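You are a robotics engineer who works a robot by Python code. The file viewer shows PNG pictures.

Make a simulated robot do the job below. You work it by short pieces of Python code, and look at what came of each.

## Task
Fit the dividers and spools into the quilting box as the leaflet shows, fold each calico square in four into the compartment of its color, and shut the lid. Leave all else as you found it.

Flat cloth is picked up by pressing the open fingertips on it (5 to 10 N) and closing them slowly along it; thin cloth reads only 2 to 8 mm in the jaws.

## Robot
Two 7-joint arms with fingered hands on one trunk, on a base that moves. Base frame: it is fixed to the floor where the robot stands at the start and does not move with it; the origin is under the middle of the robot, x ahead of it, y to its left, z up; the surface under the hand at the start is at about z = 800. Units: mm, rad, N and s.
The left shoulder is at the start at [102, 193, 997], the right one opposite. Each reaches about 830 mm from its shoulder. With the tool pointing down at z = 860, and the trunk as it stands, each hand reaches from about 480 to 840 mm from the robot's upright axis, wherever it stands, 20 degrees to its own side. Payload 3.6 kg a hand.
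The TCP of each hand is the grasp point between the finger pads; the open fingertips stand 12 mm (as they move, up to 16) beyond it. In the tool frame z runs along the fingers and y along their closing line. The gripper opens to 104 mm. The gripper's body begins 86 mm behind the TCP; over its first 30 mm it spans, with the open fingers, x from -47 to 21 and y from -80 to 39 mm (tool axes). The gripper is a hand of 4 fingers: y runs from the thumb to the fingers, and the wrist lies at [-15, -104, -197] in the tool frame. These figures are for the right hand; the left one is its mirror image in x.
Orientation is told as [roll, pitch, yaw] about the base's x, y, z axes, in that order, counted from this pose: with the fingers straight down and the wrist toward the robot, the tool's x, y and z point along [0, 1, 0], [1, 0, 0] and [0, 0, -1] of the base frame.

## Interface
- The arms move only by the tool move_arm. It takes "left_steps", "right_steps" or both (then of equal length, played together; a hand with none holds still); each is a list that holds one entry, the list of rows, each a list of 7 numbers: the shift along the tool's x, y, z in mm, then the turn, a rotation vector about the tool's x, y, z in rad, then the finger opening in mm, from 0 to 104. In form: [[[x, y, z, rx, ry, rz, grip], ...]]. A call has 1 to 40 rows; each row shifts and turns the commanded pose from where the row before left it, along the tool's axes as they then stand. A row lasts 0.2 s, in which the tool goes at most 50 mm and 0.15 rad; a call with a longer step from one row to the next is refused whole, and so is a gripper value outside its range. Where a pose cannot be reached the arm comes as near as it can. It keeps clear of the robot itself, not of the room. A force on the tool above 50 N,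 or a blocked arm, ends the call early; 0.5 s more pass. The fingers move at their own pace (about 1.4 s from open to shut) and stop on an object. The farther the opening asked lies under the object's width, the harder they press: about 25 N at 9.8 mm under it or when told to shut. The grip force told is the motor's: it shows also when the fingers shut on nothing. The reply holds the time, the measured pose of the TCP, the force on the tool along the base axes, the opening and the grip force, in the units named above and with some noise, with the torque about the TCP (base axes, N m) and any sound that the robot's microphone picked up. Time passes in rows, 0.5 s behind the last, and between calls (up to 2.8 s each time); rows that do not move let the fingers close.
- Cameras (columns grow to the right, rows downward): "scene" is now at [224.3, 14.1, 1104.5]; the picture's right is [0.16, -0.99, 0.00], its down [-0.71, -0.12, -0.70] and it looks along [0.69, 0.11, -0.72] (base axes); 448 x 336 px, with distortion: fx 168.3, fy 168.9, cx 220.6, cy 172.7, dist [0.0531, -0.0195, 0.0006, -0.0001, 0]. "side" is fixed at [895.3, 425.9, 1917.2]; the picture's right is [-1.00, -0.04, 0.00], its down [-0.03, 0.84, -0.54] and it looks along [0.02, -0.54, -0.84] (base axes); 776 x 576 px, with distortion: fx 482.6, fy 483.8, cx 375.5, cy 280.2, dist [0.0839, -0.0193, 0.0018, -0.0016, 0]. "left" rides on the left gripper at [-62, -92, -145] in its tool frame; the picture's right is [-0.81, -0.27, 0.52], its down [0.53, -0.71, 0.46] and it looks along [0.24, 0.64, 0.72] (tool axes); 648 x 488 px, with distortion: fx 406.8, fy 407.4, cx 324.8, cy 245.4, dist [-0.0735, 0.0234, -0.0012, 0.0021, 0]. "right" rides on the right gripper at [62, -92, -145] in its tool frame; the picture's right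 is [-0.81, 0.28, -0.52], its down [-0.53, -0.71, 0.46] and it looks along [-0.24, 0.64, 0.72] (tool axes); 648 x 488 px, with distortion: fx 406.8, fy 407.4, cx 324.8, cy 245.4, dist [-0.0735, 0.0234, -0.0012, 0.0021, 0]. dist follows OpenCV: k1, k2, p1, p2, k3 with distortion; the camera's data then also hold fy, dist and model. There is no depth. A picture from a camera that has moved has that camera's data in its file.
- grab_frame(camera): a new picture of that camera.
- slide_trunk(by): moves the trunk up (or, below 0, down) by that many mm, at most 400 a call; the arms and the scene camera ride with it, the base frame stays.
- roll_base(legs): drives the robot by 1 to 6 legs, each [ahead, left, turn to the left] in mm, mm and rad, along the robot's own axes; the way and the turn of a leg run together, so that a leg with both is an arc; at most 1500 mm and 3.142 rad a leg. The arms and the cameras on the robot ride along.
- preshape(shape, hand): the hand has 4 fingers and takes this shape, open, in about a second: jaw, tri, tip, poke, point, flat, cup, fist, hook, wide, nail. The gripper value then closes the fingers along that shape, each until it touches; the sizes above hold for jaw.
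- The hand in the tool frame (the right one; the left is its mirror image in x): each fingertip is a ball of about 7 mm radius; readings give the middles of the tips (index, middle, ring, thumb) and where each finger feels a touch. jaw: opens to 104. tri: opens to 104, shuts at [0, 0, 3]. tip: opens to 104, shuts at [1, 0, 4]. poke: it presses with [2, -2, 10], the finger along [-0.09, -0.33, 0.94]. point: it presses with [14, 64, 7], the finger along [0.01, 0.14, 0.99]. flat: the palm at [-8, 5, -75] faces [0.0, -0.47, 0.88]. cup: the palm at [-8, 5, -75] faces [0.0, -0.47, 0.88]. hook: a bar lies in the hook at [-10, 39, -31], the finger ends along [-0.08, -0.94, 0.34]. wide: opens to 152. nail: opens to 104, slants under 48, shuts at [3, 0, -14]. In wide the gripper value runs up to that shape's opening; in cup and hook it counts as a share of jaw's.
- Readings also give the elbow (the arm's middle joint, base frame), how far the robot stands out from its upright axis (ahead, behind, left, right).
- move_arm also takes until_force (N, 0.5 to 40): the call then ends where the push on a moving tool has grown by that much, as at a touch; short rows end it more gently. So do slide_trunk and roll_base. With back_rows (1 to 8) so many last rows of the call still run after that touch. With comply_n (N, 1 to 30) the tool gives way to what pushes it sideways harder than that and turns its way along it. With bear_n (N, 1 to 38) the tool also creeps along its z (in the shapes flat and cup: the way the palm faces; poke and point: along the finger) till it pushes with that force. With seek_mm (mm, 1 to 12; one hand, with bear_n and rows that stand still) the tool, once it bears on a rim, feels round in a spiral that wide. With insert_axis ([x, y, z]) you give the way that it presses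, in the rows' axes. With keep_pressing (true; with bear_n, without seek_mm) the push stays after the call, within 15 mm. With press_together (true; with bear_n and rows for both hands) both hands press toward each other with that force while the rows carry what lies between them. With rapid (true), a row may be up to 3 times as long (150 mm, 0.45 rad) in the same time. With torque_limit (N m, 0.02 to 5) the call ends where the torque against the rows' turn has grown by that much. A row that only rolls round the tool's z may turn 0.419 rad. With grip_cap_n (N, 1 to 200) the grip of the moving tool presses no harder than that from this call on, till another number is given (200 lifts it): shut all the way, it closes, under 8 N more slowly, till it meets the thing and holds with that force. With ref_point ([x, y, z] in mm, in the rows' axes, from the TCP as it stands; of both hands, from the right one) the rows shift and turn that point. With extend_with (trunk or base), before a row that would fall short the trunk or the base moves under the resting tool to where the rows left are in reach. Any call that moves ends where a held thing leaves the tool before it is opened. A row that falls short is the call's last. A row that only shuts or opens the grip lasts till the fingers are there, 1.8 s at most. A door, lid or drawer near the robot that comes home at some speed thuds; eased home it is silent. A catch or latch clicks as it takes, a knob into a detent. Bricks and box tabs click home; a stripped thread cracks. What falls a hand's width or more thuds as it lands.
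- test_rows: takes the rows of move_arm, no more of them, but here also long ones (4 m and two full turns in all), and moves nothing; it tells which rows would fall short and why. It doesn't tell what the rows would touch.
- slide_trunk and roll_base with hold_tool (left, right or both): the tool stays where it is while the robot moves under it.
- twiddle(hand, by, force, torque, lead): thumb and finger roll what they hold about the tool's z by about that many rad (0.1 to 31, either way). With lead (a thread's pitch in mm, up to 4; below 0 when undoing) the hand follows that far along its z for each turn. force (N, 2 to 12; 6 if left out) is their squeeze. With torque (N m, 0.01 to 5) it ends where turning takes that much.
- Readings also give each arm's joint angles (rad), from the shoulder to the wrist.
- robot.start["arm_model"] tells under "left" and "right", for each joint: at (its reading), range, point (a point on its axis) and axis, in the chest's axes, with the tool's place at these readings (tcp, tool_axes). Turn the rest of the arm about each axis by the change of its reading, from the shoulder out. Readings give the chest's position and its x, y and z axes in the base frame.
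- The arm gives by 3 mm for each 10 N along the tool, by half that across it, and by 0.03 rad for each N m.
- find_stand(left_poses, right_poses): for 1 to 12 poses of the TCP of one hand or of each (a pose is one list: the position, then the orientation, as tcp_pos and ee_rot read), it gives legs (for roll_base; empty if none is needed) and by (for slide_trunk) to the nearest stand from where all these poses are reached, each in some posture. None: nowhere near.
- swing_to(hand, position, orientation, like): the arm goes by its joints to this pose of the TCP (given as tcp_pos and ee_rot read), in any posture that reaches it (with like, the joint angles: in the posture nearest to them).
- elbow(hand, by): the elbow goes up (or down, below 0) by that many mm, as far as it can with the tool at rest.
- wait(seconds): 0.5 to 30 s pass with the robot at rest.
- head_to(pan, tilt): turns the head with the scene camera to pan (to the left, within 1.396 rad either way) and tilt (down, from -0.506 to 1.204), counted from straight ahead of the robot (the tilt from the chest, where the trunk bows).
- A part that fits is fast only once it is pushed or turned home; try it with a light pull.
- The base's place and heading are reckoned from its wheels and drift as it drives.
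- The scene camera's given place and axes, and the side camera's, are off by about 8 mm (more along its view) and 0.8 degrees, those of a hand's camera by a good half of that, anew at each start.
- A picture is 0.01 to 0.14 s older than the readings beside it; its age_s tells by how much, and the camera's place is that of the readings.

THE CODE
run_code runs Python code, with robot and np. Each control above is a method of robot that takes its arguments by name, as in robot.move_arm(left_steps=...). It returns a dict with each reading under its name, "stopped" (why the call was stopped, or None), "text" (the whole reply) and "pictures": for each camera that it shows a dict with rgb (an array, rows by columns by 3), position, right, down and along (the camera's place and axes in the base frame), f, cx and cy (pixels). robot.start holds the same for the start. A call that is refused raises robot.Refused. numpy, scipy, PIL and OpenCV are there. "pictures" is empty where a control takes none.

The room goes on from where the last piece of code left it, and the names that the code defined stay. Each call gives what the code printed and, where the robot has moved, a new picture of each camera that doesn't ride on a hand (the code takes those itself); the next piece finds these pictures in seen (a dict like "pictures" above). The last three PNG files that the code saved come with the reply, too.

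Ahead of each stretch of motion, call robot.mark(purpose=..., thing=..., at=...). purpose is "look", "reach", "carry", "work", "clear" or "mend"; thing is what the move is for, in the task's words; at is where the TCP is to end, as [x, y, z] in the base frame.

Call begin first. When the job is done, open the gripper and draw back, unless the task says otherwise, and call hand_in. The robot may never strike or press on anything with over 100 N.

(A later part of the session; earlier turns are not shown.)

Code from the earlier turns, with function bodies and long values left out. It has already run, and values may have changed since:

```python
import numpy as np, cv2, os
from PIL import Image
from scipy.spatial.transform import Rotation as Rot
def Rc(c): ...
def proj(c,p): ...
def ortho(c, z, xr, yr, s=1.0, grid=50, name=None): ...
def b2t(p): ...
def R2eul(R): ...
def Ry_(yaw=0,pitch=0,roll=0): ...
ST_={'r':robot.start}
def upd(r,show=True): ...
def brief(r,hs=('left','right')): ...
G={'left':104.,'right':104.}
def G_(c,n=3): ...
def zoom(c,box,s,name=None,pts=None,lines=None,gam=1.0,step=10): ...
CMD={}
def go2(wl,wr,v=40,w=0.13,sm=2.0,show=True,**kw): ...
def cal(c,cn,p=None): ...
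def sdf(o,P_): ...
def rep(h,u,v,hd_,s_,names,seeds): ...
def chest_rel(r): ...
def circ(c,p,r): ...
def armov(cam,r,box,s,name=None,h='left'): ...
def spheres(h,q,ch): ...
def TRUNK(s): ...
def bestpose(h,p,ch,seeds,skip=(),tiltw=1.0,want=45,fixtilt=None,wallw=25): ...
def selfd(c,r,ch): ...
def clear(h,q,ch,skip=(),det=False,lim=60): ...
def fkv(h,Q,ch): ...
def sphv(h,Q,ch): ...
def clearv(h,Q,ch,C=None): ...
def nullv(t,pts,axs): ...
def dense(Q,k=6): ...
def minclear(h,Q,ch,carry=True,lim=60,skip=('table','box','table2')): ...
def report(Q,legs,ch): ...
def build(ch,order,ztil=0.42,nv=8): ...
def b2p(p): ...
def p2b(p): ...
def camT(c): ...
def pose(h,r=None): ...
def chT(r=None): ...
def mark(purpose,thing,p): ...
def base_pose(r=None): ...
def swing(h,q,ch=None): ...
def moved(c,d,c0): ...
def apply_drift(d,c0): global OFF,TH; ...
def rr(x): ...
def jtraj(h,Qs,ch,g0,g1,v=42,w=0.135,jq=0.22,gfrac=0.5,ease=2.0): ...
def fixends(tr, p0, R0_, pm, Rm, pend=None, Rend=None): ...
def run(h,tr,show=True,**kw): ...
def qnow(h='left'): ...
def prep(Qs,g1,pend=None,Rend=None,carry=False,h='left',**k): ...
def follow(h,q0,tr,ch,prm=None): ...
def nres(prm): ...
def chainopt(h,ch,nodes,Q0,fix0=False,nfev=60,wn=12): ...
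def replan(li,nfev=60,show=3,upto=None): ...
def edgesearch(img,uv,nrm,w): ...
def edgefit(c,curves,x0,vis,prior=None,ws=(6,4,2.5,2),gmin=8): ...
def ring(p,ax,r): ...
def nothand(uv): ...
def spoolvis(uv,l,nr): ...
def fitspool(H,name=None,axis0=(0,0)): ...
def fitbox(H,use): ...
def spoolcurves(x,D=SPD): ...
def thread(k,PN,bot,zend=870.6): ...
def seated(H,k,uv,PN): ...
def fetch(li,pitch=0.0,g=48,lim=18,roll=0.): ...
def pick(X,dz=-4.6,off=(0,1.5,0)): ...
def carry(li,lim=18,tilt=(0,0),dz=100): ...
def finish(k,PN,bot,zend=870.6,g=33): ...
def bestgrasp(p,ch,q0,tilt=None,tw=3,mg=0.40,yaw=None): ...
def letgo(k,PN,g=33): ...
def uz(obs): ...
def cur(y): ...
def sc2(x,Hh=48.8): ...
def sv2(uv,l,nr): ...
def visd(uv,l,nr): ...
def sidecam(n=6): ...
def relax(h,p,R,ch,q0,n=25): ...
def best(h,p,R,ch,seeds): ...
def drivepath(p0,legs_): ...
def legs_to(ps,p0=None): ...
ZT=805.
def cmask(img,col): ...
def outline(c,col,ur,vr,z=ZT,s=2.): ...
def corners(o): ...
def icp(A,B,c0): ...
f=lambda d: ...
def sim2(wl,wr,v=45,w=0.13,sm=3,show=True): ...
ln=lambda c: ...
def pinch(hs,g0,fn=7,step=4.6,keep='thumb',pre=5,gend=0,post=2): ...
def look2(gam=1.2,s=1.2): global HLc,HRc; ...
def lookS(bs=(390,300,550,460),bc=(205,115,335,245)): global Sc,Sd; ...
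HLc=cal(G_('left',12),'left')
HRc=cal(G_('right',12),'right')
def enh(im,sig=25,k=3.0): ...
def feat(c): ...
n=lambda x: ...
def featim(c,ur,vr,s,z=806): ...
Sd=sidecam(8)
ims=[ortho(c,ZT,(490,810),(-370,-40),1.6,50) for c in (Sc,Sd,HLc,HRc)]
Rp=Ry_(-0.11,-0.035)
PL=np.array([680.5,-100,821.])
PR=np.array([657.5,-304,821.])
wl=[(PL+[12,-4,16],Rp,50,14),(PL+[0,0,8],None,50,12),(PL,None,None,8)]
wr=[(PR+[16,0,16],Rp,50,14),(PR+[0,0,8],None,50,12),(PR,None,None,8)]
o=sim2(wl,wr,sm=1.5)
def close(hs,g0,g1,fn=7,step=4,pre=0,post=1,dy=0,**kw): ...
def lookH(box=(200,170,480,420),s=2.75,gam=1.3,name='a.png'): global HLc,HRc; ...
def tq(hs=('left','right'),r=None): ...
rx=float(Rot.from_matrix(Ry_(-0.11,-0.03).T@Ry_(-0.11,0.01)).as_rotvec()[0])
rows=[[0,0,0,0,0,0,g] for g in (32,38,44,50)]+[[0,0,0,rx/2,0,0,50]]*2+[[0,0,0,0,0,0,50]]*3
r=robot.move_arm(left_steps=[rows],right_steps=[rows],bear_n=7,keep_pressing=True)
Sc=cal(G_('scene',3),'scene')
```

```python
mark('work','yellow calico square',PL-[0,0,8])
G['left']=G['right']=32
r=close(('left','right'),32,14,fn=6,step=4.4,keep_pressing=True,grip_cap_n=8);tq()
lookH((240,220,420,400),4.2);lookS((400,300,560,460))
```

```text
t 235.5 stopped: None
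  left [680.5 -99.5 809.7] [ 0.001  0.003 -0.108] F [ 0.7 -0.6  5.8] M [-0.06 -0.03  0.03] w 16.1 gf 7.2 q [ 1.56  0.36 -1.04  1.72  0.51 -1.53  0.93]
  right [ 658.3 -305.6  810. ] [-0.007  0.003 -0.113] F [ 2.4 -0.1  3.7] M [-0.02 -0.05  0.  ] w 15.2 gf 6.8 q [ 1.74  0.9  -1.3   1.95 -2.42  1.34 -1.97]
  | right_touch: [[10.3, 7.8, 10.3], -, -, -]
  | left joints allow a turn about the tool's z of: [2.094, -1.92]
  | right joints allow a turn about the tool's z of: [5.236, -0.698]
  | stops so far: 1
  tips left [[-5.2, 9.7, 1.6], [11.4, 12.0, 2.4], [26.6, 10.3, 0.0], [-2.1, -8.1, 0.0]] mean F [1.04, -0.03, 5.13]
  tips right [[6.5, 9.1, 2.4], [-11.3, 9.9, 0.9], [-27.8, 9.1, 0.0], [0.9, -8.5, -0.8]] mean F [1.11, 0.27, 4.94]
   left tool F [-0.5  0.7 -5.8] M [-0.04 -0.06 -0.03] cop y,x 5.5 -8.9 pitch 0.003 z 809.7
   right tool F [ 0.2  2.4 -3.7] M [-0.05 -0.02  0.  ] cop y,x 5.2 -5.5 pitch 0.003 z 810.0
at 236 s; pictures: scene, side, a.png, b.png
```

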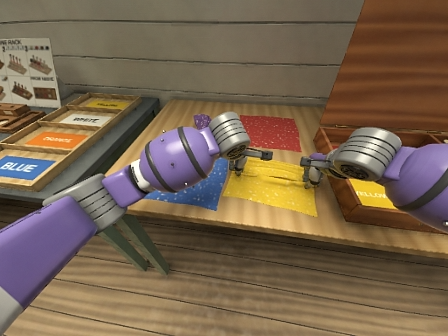

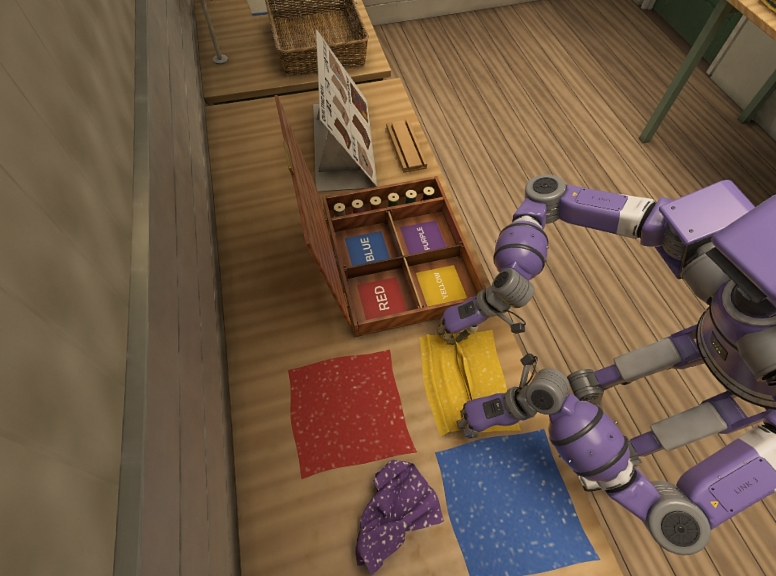

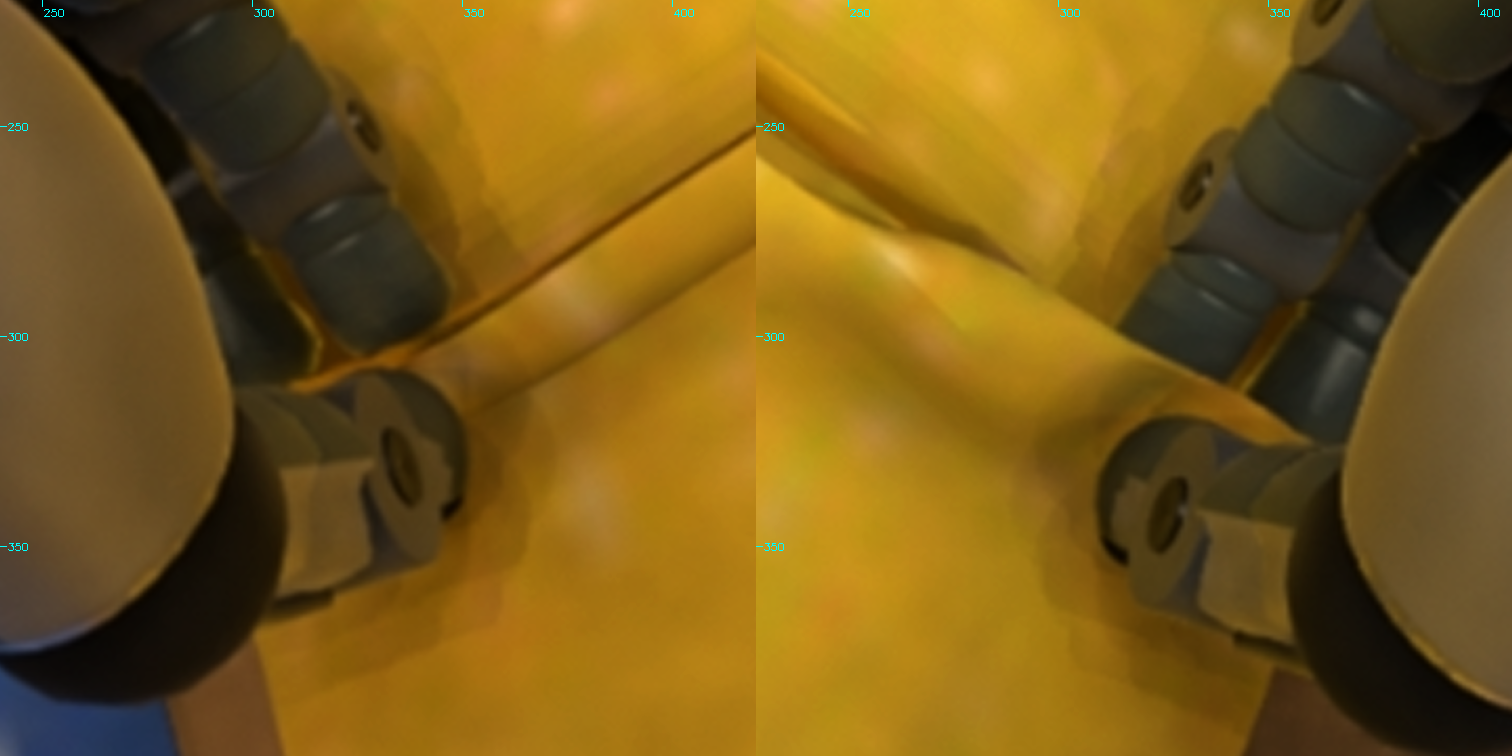

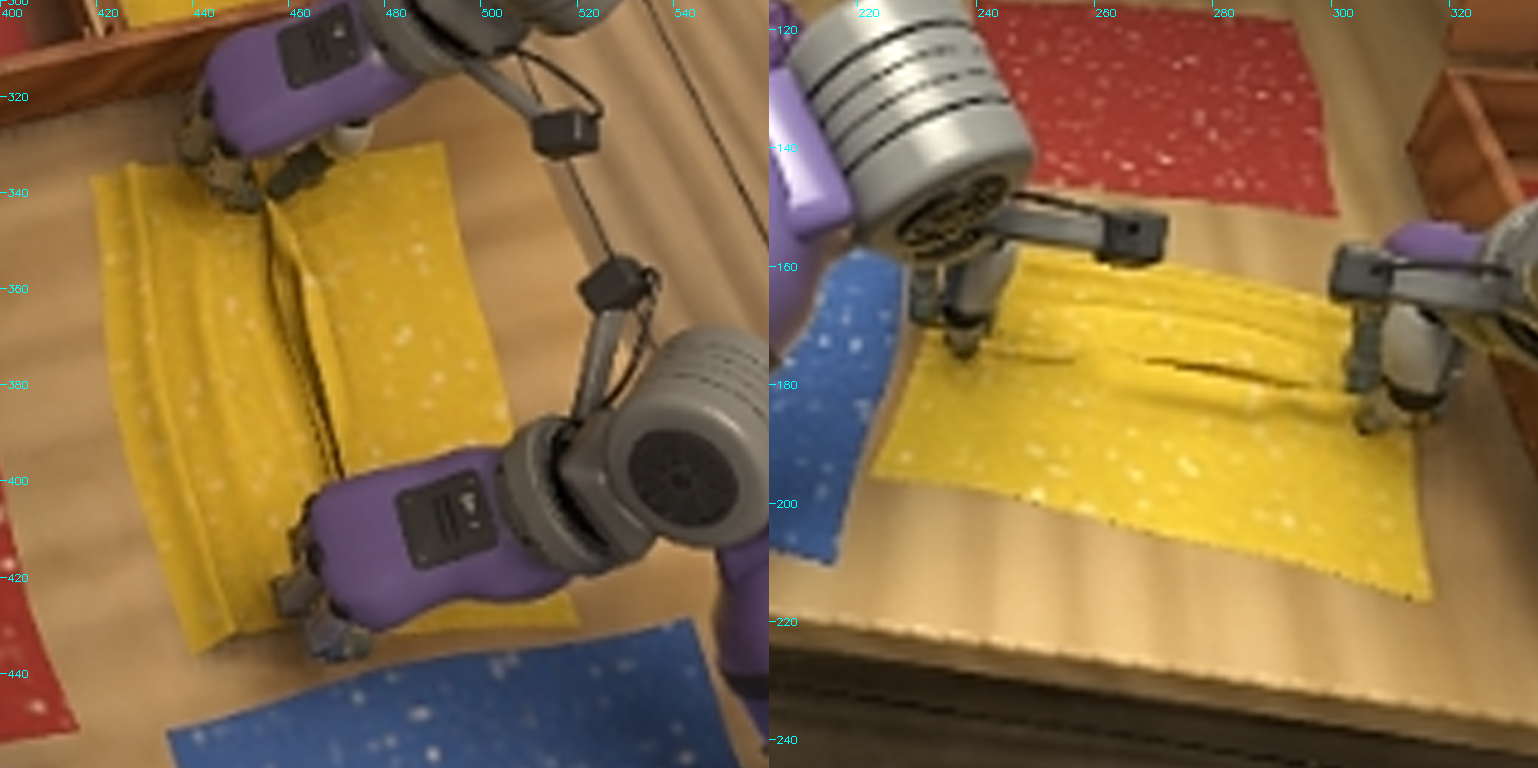

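```python
pl,Rl=pose('left');pr,Rr=pose('right')
mark('work','yellow calico square',pl+[0,0,28])
rows=[[0,0,0,0,0,0,8],[0,0,0,0,0,0,0],[0,0,0,0,0,0,0]]+[[0,0,-d,0,0,0,0] for d in (1.5,2.5,4,6,7,7)]
r=robot.move_arm(left_steps=[rows],right_steps=[rows],grip_cap_n=8);upd(r);G['left']=G['right']=0;CMD.clear()
print(r['left_fingertips'],r['right_fingertips'])
lookH((200,170,480,420));lookS((400,300,560,460))
```

```text
t 238.0 stopped: None
  left [682.2 -99.7 835.8] [ 0.001  0.011 -0.107] F [-0.3 -0.5 -0.3] M [ 0.02 -0.02 -0.01] w 7.7 gf 7.9 q [ 1.6   0.36 -1.01  1.73  0.55 -1.59  0.92]
  right [ 657.4 -306.3  834.9] [-0.006  0.01  -0.112] F [ 0.7  1.2 -0.3] M [-0.01  0.01 -0.05] w 2.8 gf 8.2 q [ 1.78  0.9  -1.27  1.96 -2.36  1.39 -1.99]
  | left joints allow a turn about the tool's z of: [2.094, -1.92]
  | right joints allow a turn about the tool's z of: [5.411, -0.698]
  | stops so far: 1
[[-5.7, 7.2, 2.6], [11.1, 7.4, 3.5], [26.5, 3.7, 0.4], [-0.9, -7.0, 0.9]] [[5.8, 7.7, 4.3], [-11.0, 6.4, 3.0], [-28.2, 2.8, 1.5], [-0.3, -7.2, 0.8]]
at 239 s; pictures: scene, side, a.png, b.png
```

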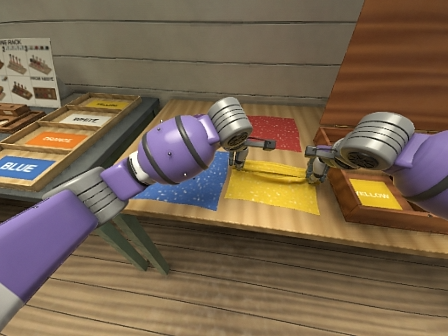

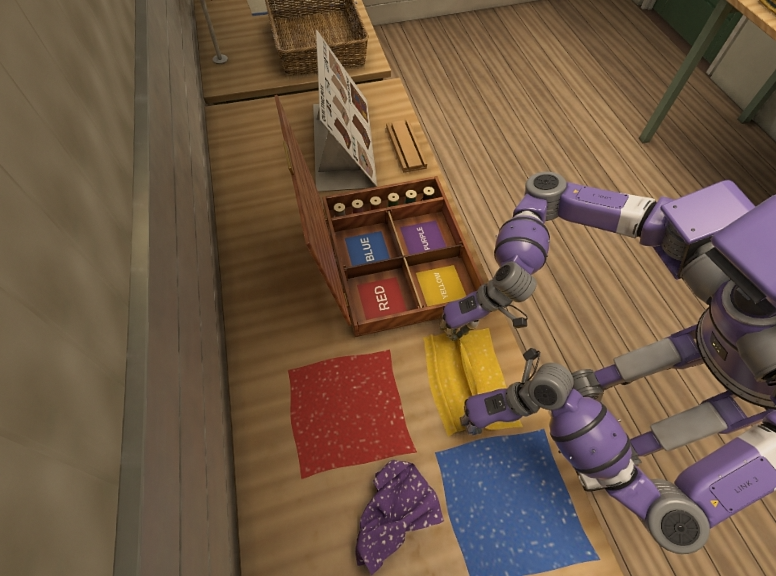

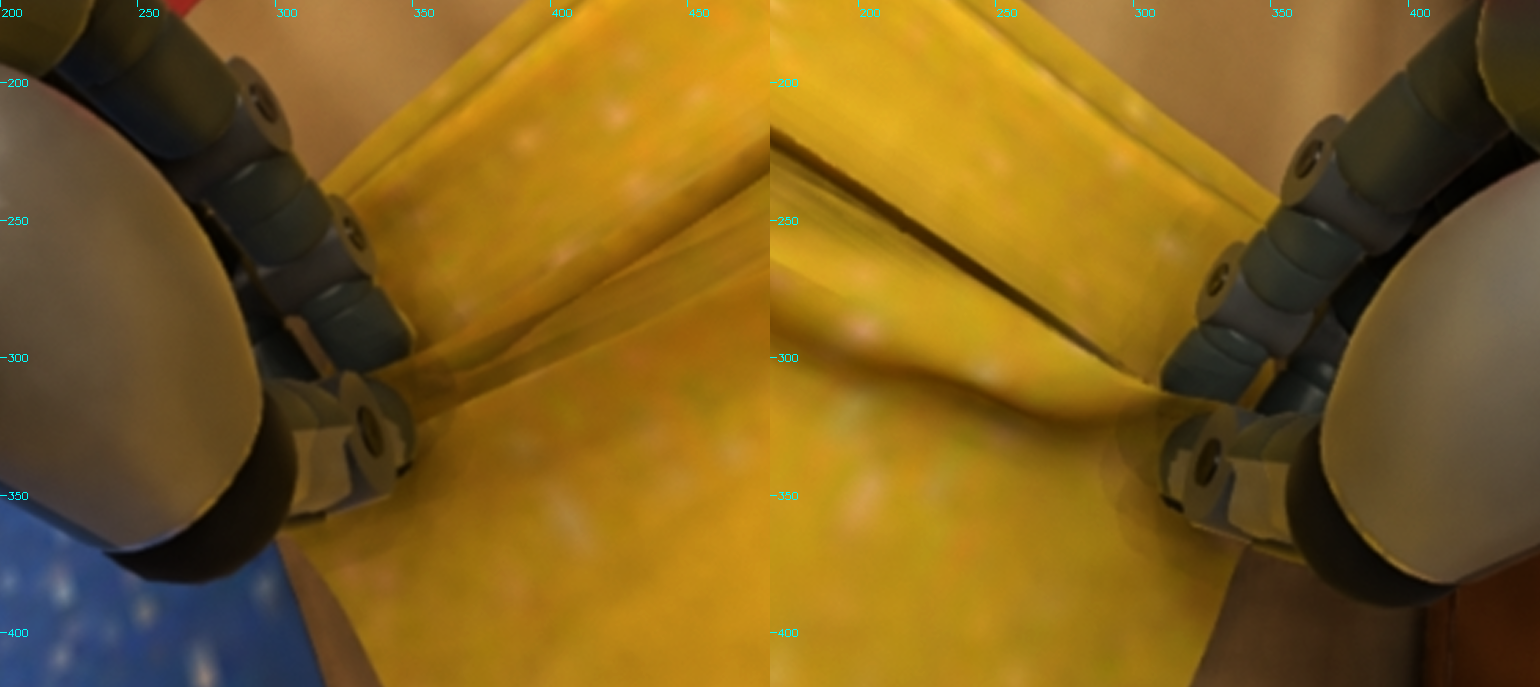

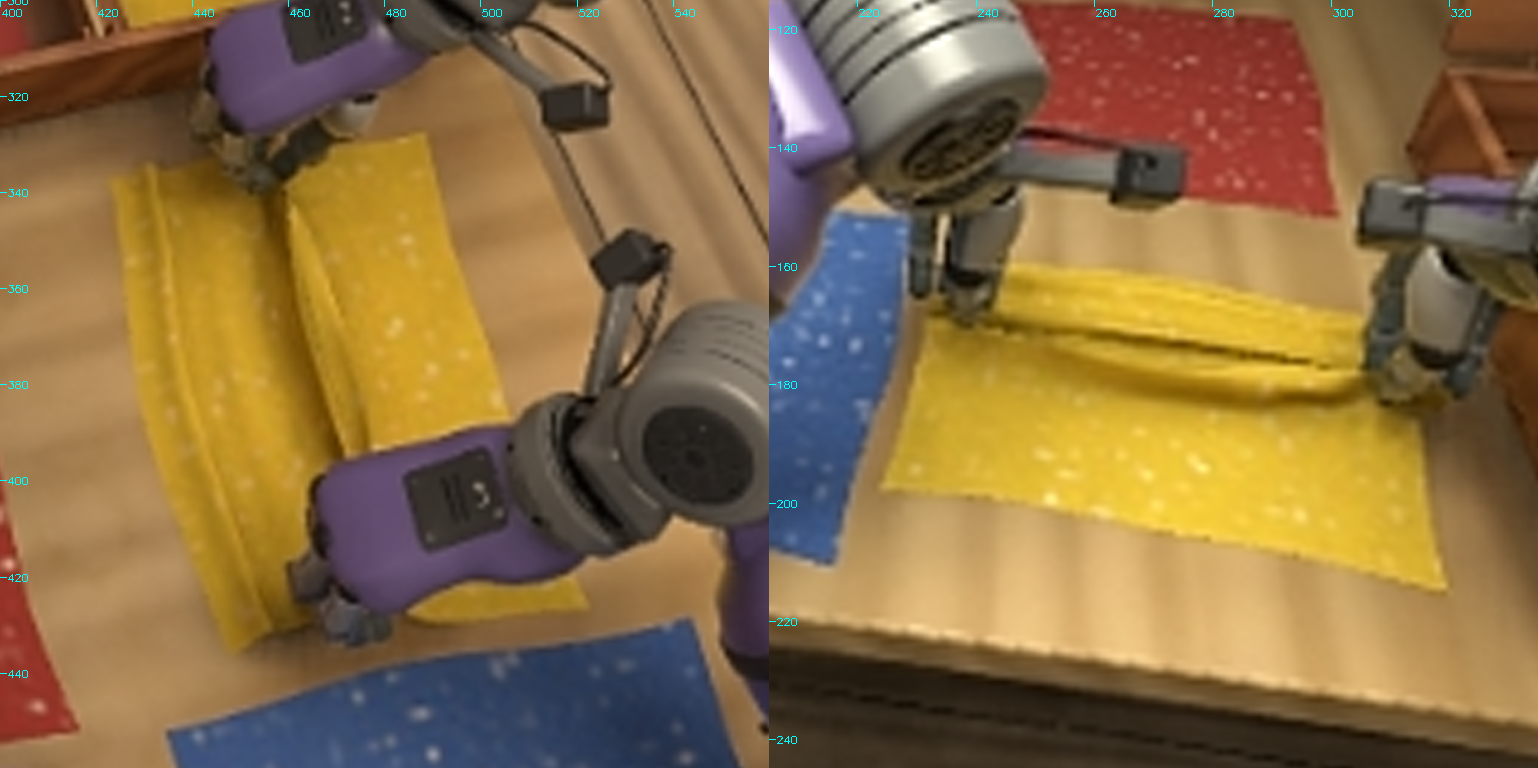

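```python
pl,Rl=pose('left');pr,Rr=pose('right')
mark('work','yellow calico square',pl+[0,0,115])
r=go2([(pl+[0,0,115],Ry_(-0.11),0)],[(pr+[0,0,116],Ry_(-0.11),0)],v=13,sm=2)
print(r['left_fingertips'],r['right_fingertips'])
look2();lookS((400,280,580,460),(195,100,345,250))
```

```text
t 241.2 stopped: None
  left [680.  -99.3 949.4] [ 0.004  0.003 -0.109] F [-0.2 -0.2  0.1] M [0.02 0.02 0.01] w 6.7 gf 8.2 q [ 1.81  0.31 -0.91  1.74  0.69 -1.79  0.89]
  right [ 657.6 -306.   950.8] [ 0.005 -0.001 -0.112] F [0.3 0.  0.8] M [ 0.02 -0.01 -0.06] w 2.4 gf 8.0 q [ 1.99  0.89 -1.15  1.96 -2.14  1.59 -2.07]
  | left joints allow a turn about the tool's z of: [2.269, -1.92]
  | right joints allow a turn about the tool's z of: [2.618, -0.698]
  | stops so far: 1
[[-6.2, 6.4, 2.5], [11.1, 7.4, 3.5], [26.5, 3.7, 0.4], [-0.4, -7.4, 1.4]] [[6.3, 5.4, 3.6], [-10.2, 5.1, 3.3], [-28.0, 0.9, 1.0], [0.4, -8.3, 1.7]]
at 241 s; pictures: scene, side, a.png, b.png
```

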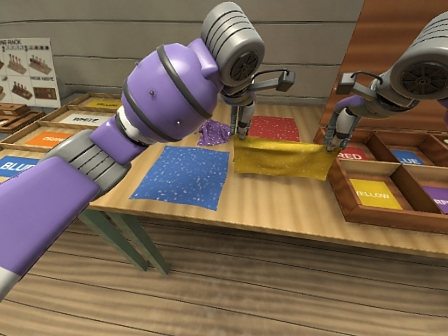

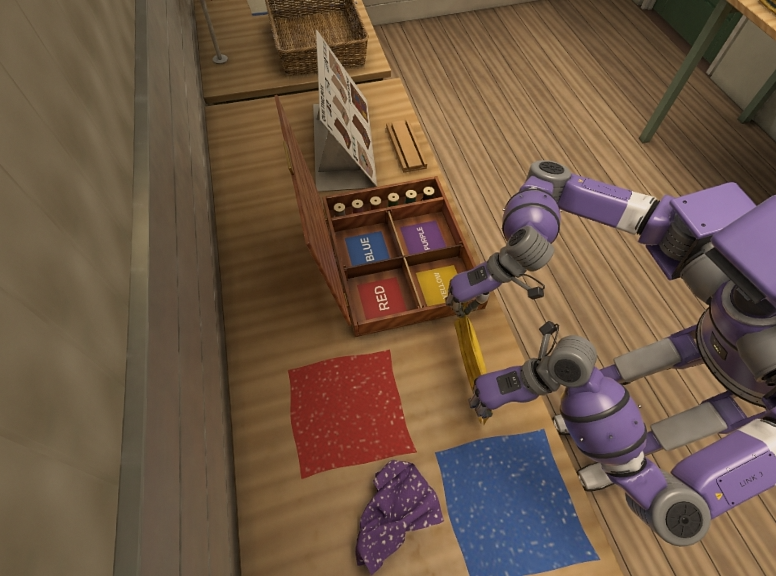

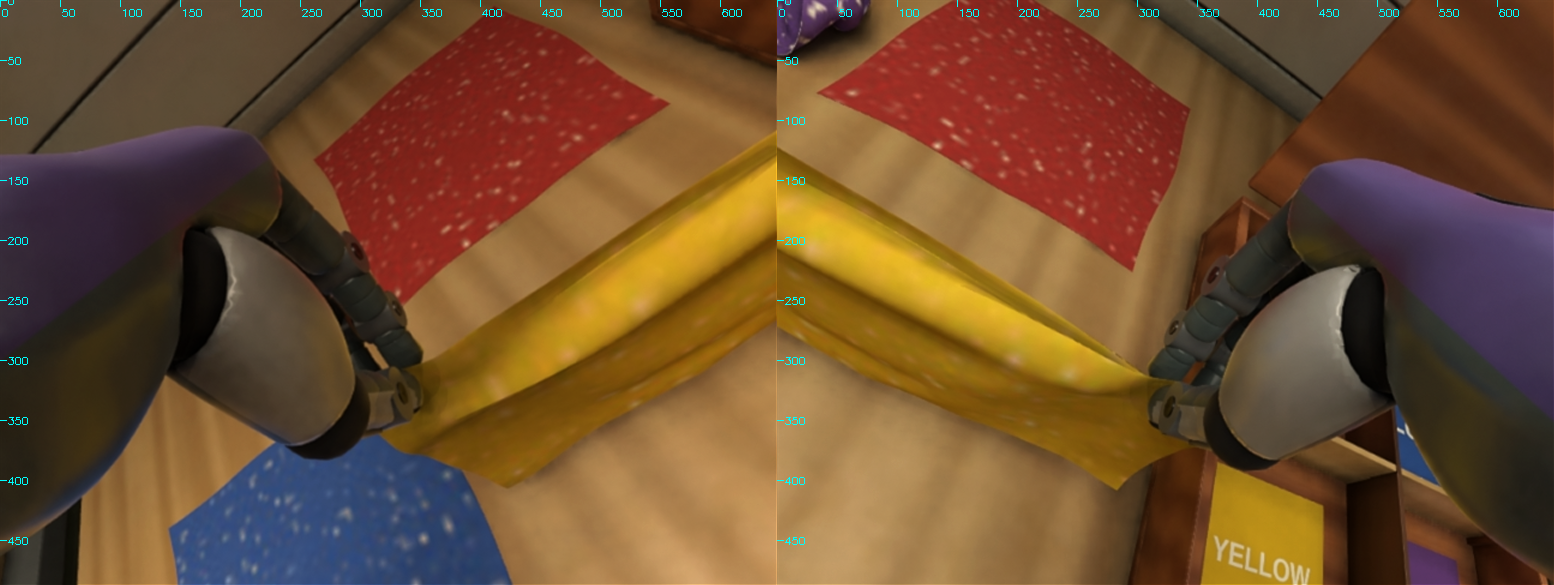

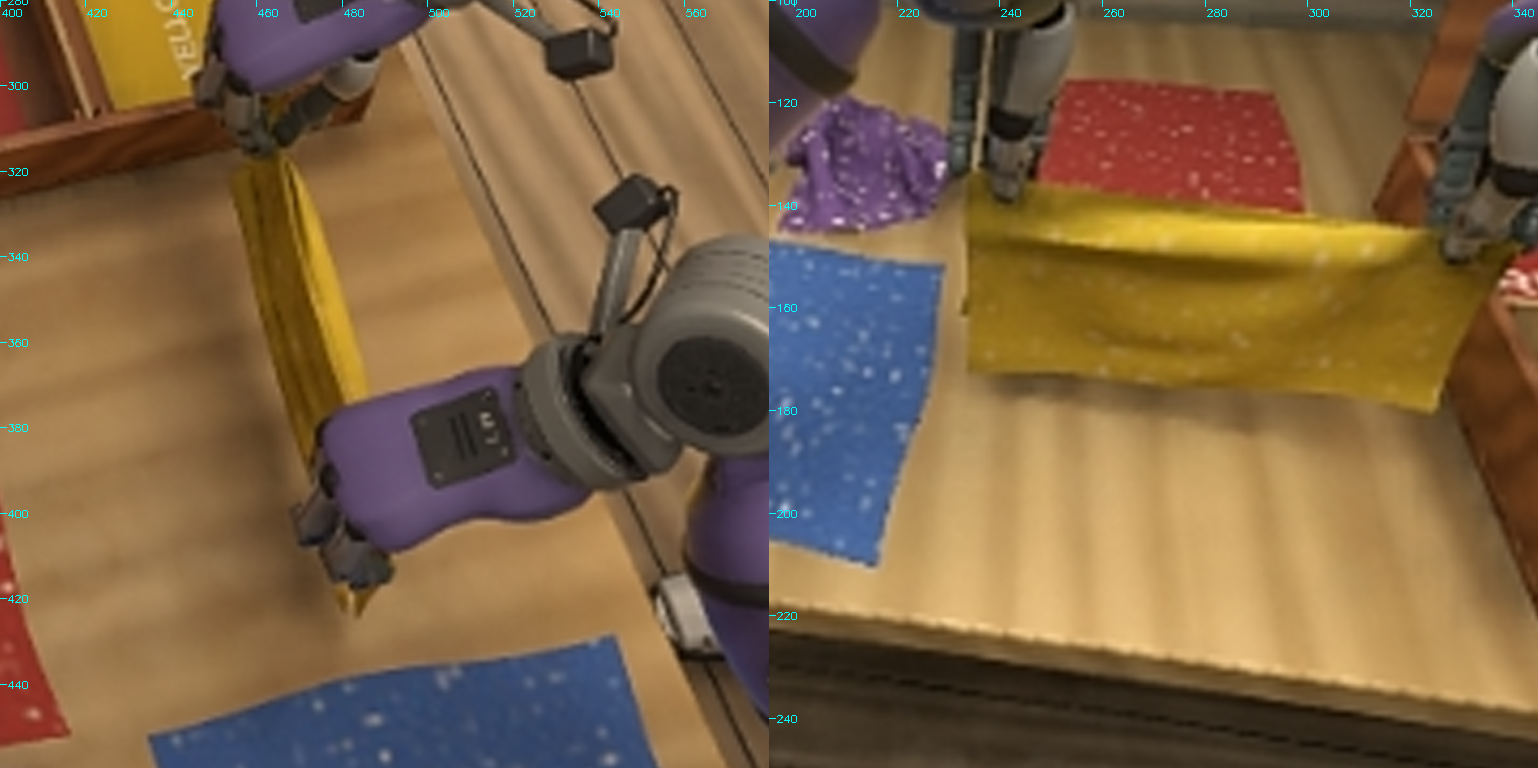

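```python
def vortho(c,p0,e1,sr,zr,s=3.,grid=25,name=None,off=0):
    e1=np.array(e1,float);e1/=np.linalg.norm(e1);n=np.cross(e1,[0,0,1.])
    ss=np.arange(sr[0],sr[1],1/s);zz=np.arange(zr[1],zr[0],-1/s);S1,Z=np.meshgrid(ss,zz)
    P=np.array([p0[0],p0[1],0])+S1.reshape(-1,1)*e1+n*off;P[:,2]=Z.ravel();uv=proj(c,P).astype(np.float32)
    q=(P-c['position'])@Rc(c).T;uv[(q[:,2]<=0)|(np.hypot(q[:,0],q[:,1])>1.75*q[:,2])]=-10
    im=np.ascontiguousarray(cv2.remap(c['rgb'],uv[:,0].reshape(Z.shape),uv[:,1].reshape(Z.shape),cv2.INTER_CUBIC));ov=im.copy()
    if grid:
        for z in np.arange(np.ceil(zr[0]/grid)*grid,zr[1],grid):
            v=int((zr[1]-z)*s);cv2.line(ov,(0,v),(im.shape[1],v),(255,255,255),1)
            for i_ in (im,ov): cv2.putText(i_,str(int(z)),(2,v-2),0,0.4,(0,255,255),1)
        for x in np.arange(np.ceil(sr[0]/grid)*grid,sr[1],grid):
            u=int((x-sr[0])*s);cv2.line(ov,(u,0),(u,im.shape[0]),(255,255,255),1)
            for i_ in (im,ov): cv2.putText(i_,str(int(x)),(u+2,12),0,0.4,(0,255,255),1)
    im=cv2.addWeighted(im,0.75,ov,0.25,0)
    if name: Image.fromarray(im).save(name)
    return im
pl,pr=pose('left')[0],pose('right')[0];e1=(pr-pl)*[1,1,0]
Sd=sidecam(10);Sc=cal(G_('scene',10),'scene')
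ims=[vortho(c,pl,e1,(-50,260),(790,980),2.4) for c in (Sc,Sd,HLc,HRc)]
Image.fromarray(np.concatenate([np.concatenate(ims[:2],1),np.concatenate(ims[2:],1)],0)).save('a.png')
zoom(Sd,(445,300,505,430),8,'b.png',step=20)
```

```text
at 241 s; pictures: a.png, b.png
```

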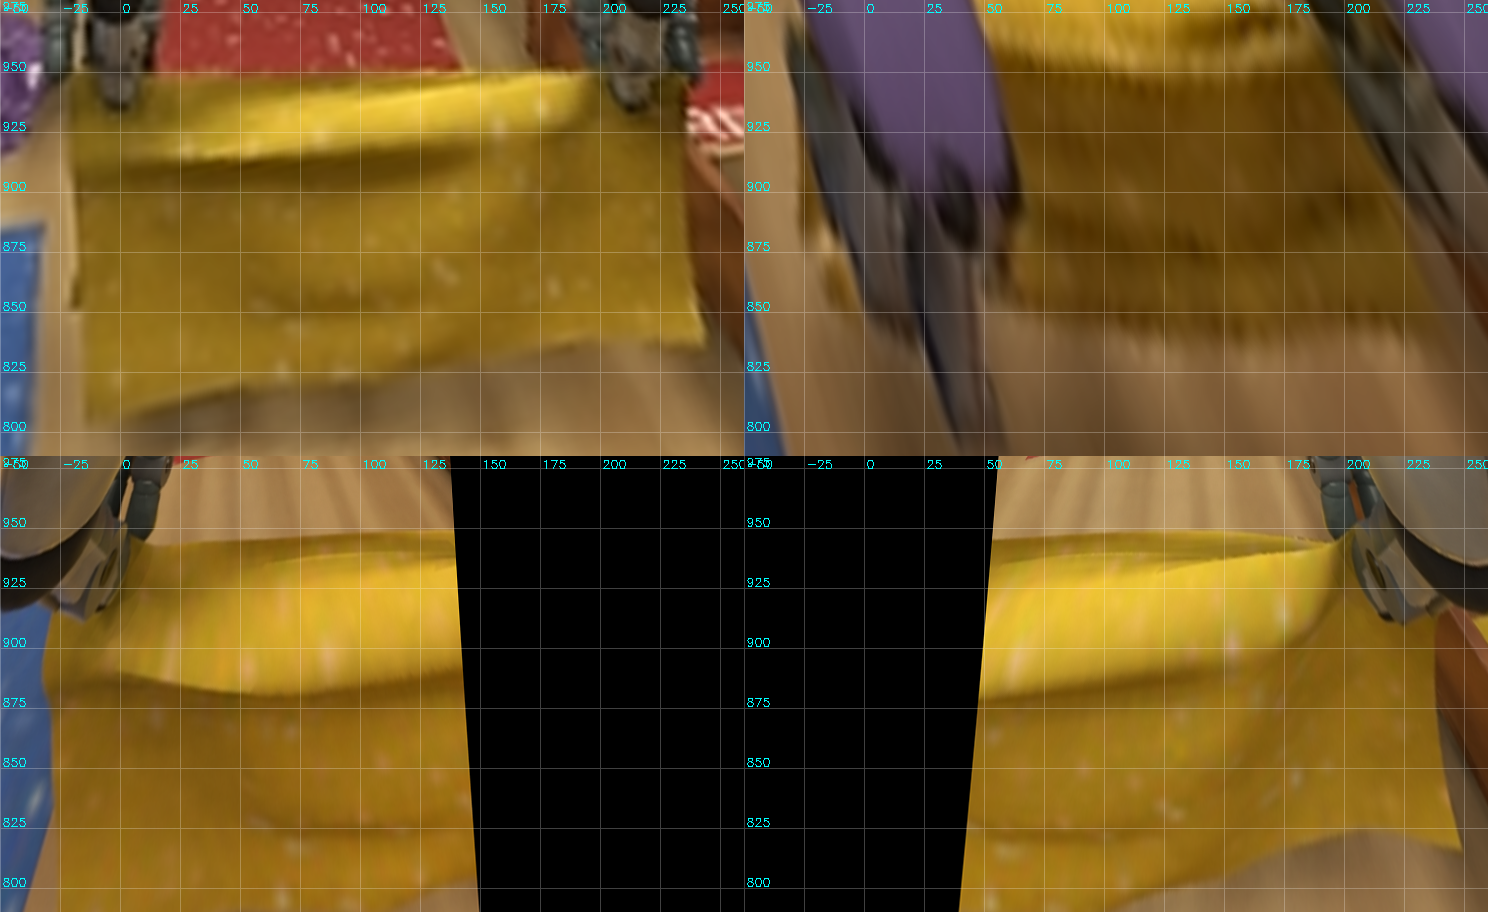

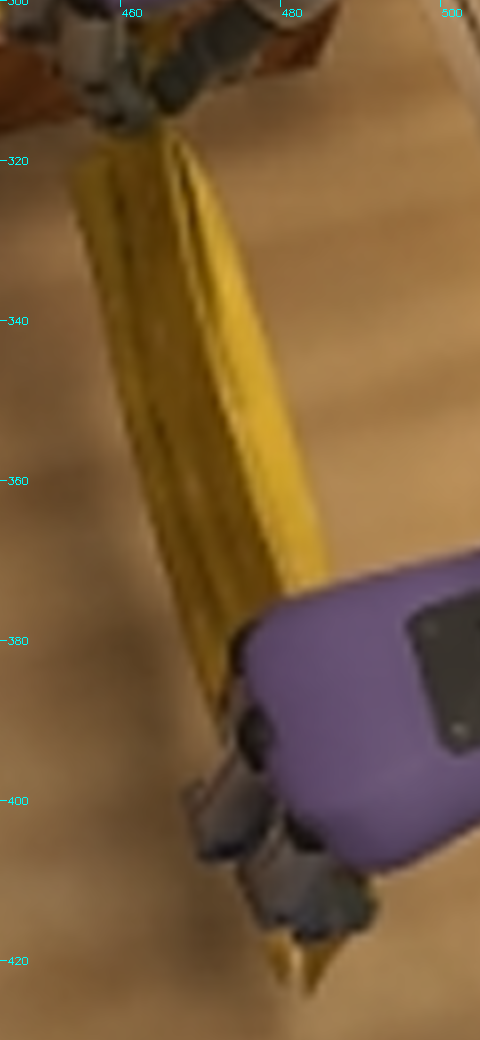

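```python
vl,vr_=-99.5,-306.5
def drape(v): return [((740,v,964),Ry_(0),0,22),((722,v,950),None,None,14),((592,v,824),Ry_(0,-0.12),None,17)]
o=sim2(drape(vl),drape(vr_),sm=2)
mark('work','yellow calico square',(592,vl,824))
r=go2(drape(vl),drape(vr_),sm=2)
look2();lookS((400,280,580,460),(195,110,345,260))
```

```text
left 19 rows {'table': (48, 18, 1), 'marg': 0.25} err 0.0 [ 1.81  0.51 -1.48  2.15  0.51 -1.67  1.54]
right 19 rows {'table': (48, 18, 1), 'box': (25, 18, 1), 'marg': 0.22} err 0.0 [ 1.65  1.1  -1.28  2.3  -2.57  1.3  -1.89]
arm-arm 26 ['every row is in reach', 'left fingertips at the last pose, as now bent (base frame): [[590.0, 50.0, 821.0], [586.0, 66.0, 821.0], [578.0, 81.0, 824.0], [575.0, 51.0, 821.0]]', 'right fingertips at the last pose, as now bent (base frame): [[645.0, -137.0, 821.0], [649.0, -154.0, 821.0], [650.0, -171.0, 823.0], [633.0, -147.0, 821.0]]']
t 245.7 stopped: None
  left [591.5 -97.5 824.6] [ 0.002 -0.114  0.002] F [-0.1  0.7 -0.3] M [-0.05  0.01  0.  ] w 6.7 gf 7.8 q [ 1.47  0.44 -1.14  2.14  0.3  -1.8   1.23]
  right [ 591.5 -305.8  824. ] [ 0.006 -0.115  0.001] F [-0.8  1.   0.9] M [-0.   -0.04  0.02] w 2.4 gf 8.1 q [ 1.62  1.1  -1.26  2.3  -2.57  1.3  -1.9 ]
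  | left joints allow a turn about the tool's z of: [4.363, -0.349]
  | right joints allow a turn about the tool's z of: [5.236, -0.698]
  | stops so far: 1
at 246 s; pictures: scene, side, a.png, b.png
```

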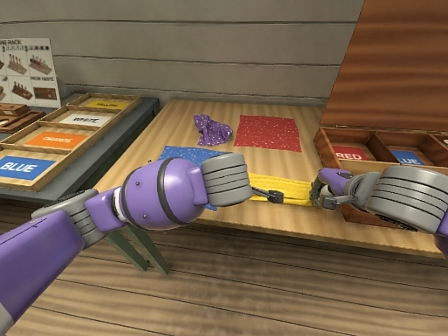

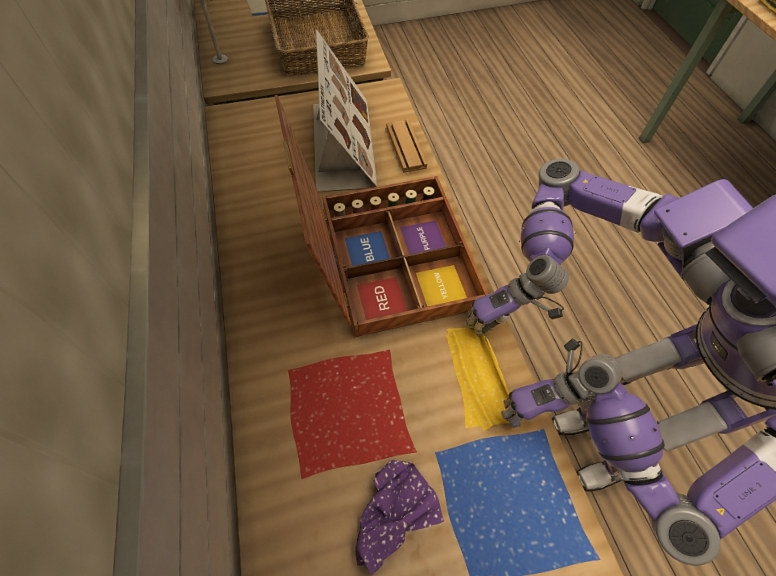

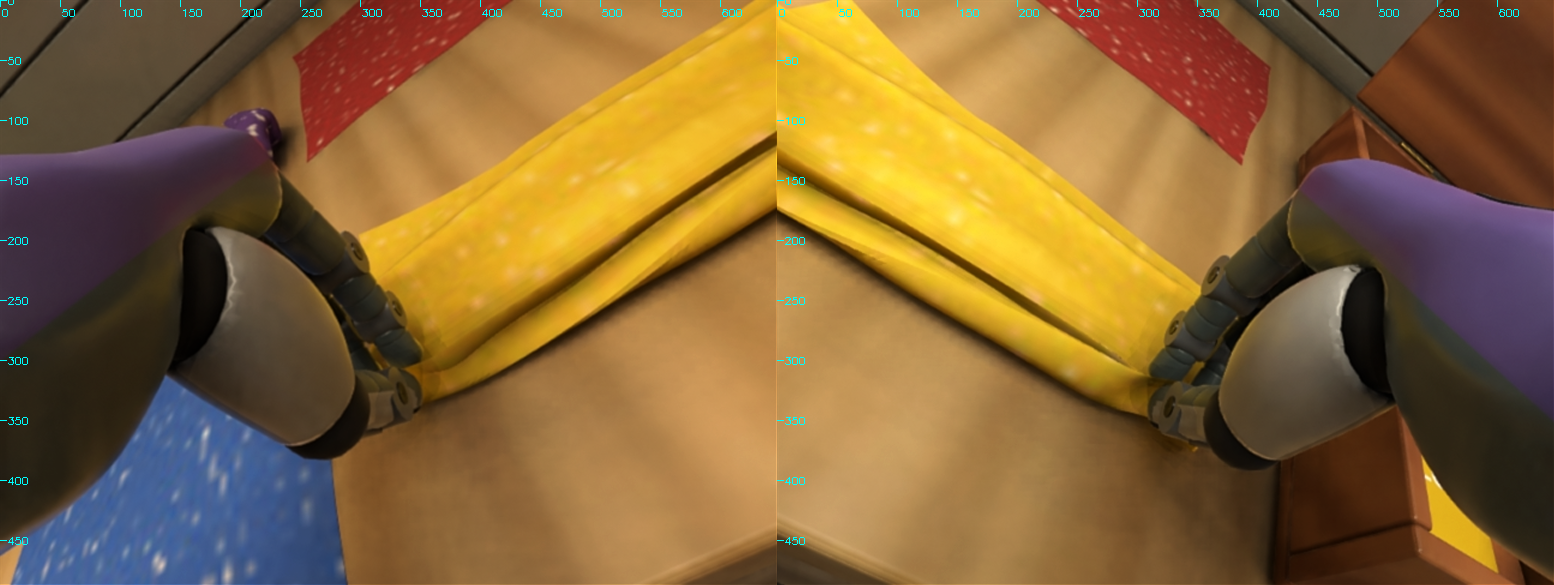

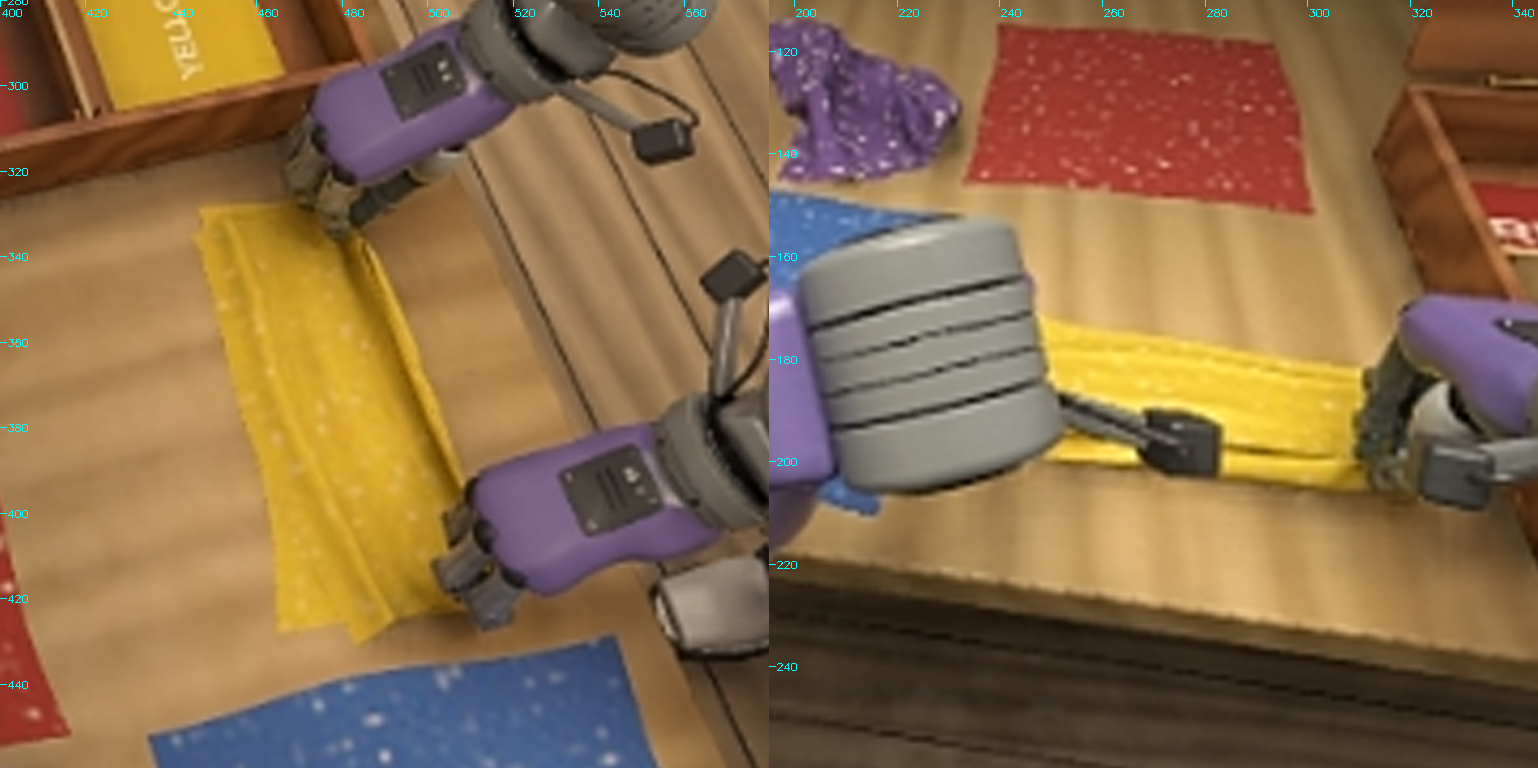

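```python
def rel(v): return [((590,v,824),None,14,1.2),((580,v,826),None,24,5),((582,v,862),Ry_(0,0),26,14),((605,v,880),None,28,14)]
mark('clear','yellow calico square',(605,vl,880))
r=go2(rel(vl),rel(vr_),sm=1.5)
def topv(ur,vr,s=2.2,z=807,cams=None,name='b.png',grid=25):
    global Sd,Sc,HLc,HRc
    Sd=sidecam(6);Sc=cal(G_('scene',6),'scene');HLc=cal(G_('left',2),'left');HRc=cal(G_('right',2),'right')
    ims=[ortho(c,z,ur,vr,s,grid) for c in (Sd,Sc,HLc,HRc)]
    Image.fromarray(np.concatenate([np.concatenate(ims[:2],1),np.concatenate(ims[2:],1)],0)).save(name)
look2();topv((520,760),(-370,-40),2.3)
```

```text
t 248.4 stopped: None
  left [ 603.  -100.1  879.6] [0.003 0.004 0.001] F [ 0.6 -0.1  0.5] M [-0.01  0.01 -0.02] w 27.6 gf 0.1 q [ 1.62  0.37 -1.02  2.05  0.56 -1.91  1.18]
  right [ 605.3 -303.9  879.9] [0.004 0.    0.002] F [ 0.6  0.1 -0.4] M [-0.01  0.01 -0.02] w 25.6 gf 0.1 q [ 1.81  1.04 -1.2   2.19 -2.24  1.43 -2.04]
  | left joints allow a turn about the tool's z of: [4.014, -1.745]
  | right joints allow a turn about the tool's z of: [5.411, -0.698]
  | stops so far: 1
at 248 s; pictures: scene, side, a.png, b.png
```

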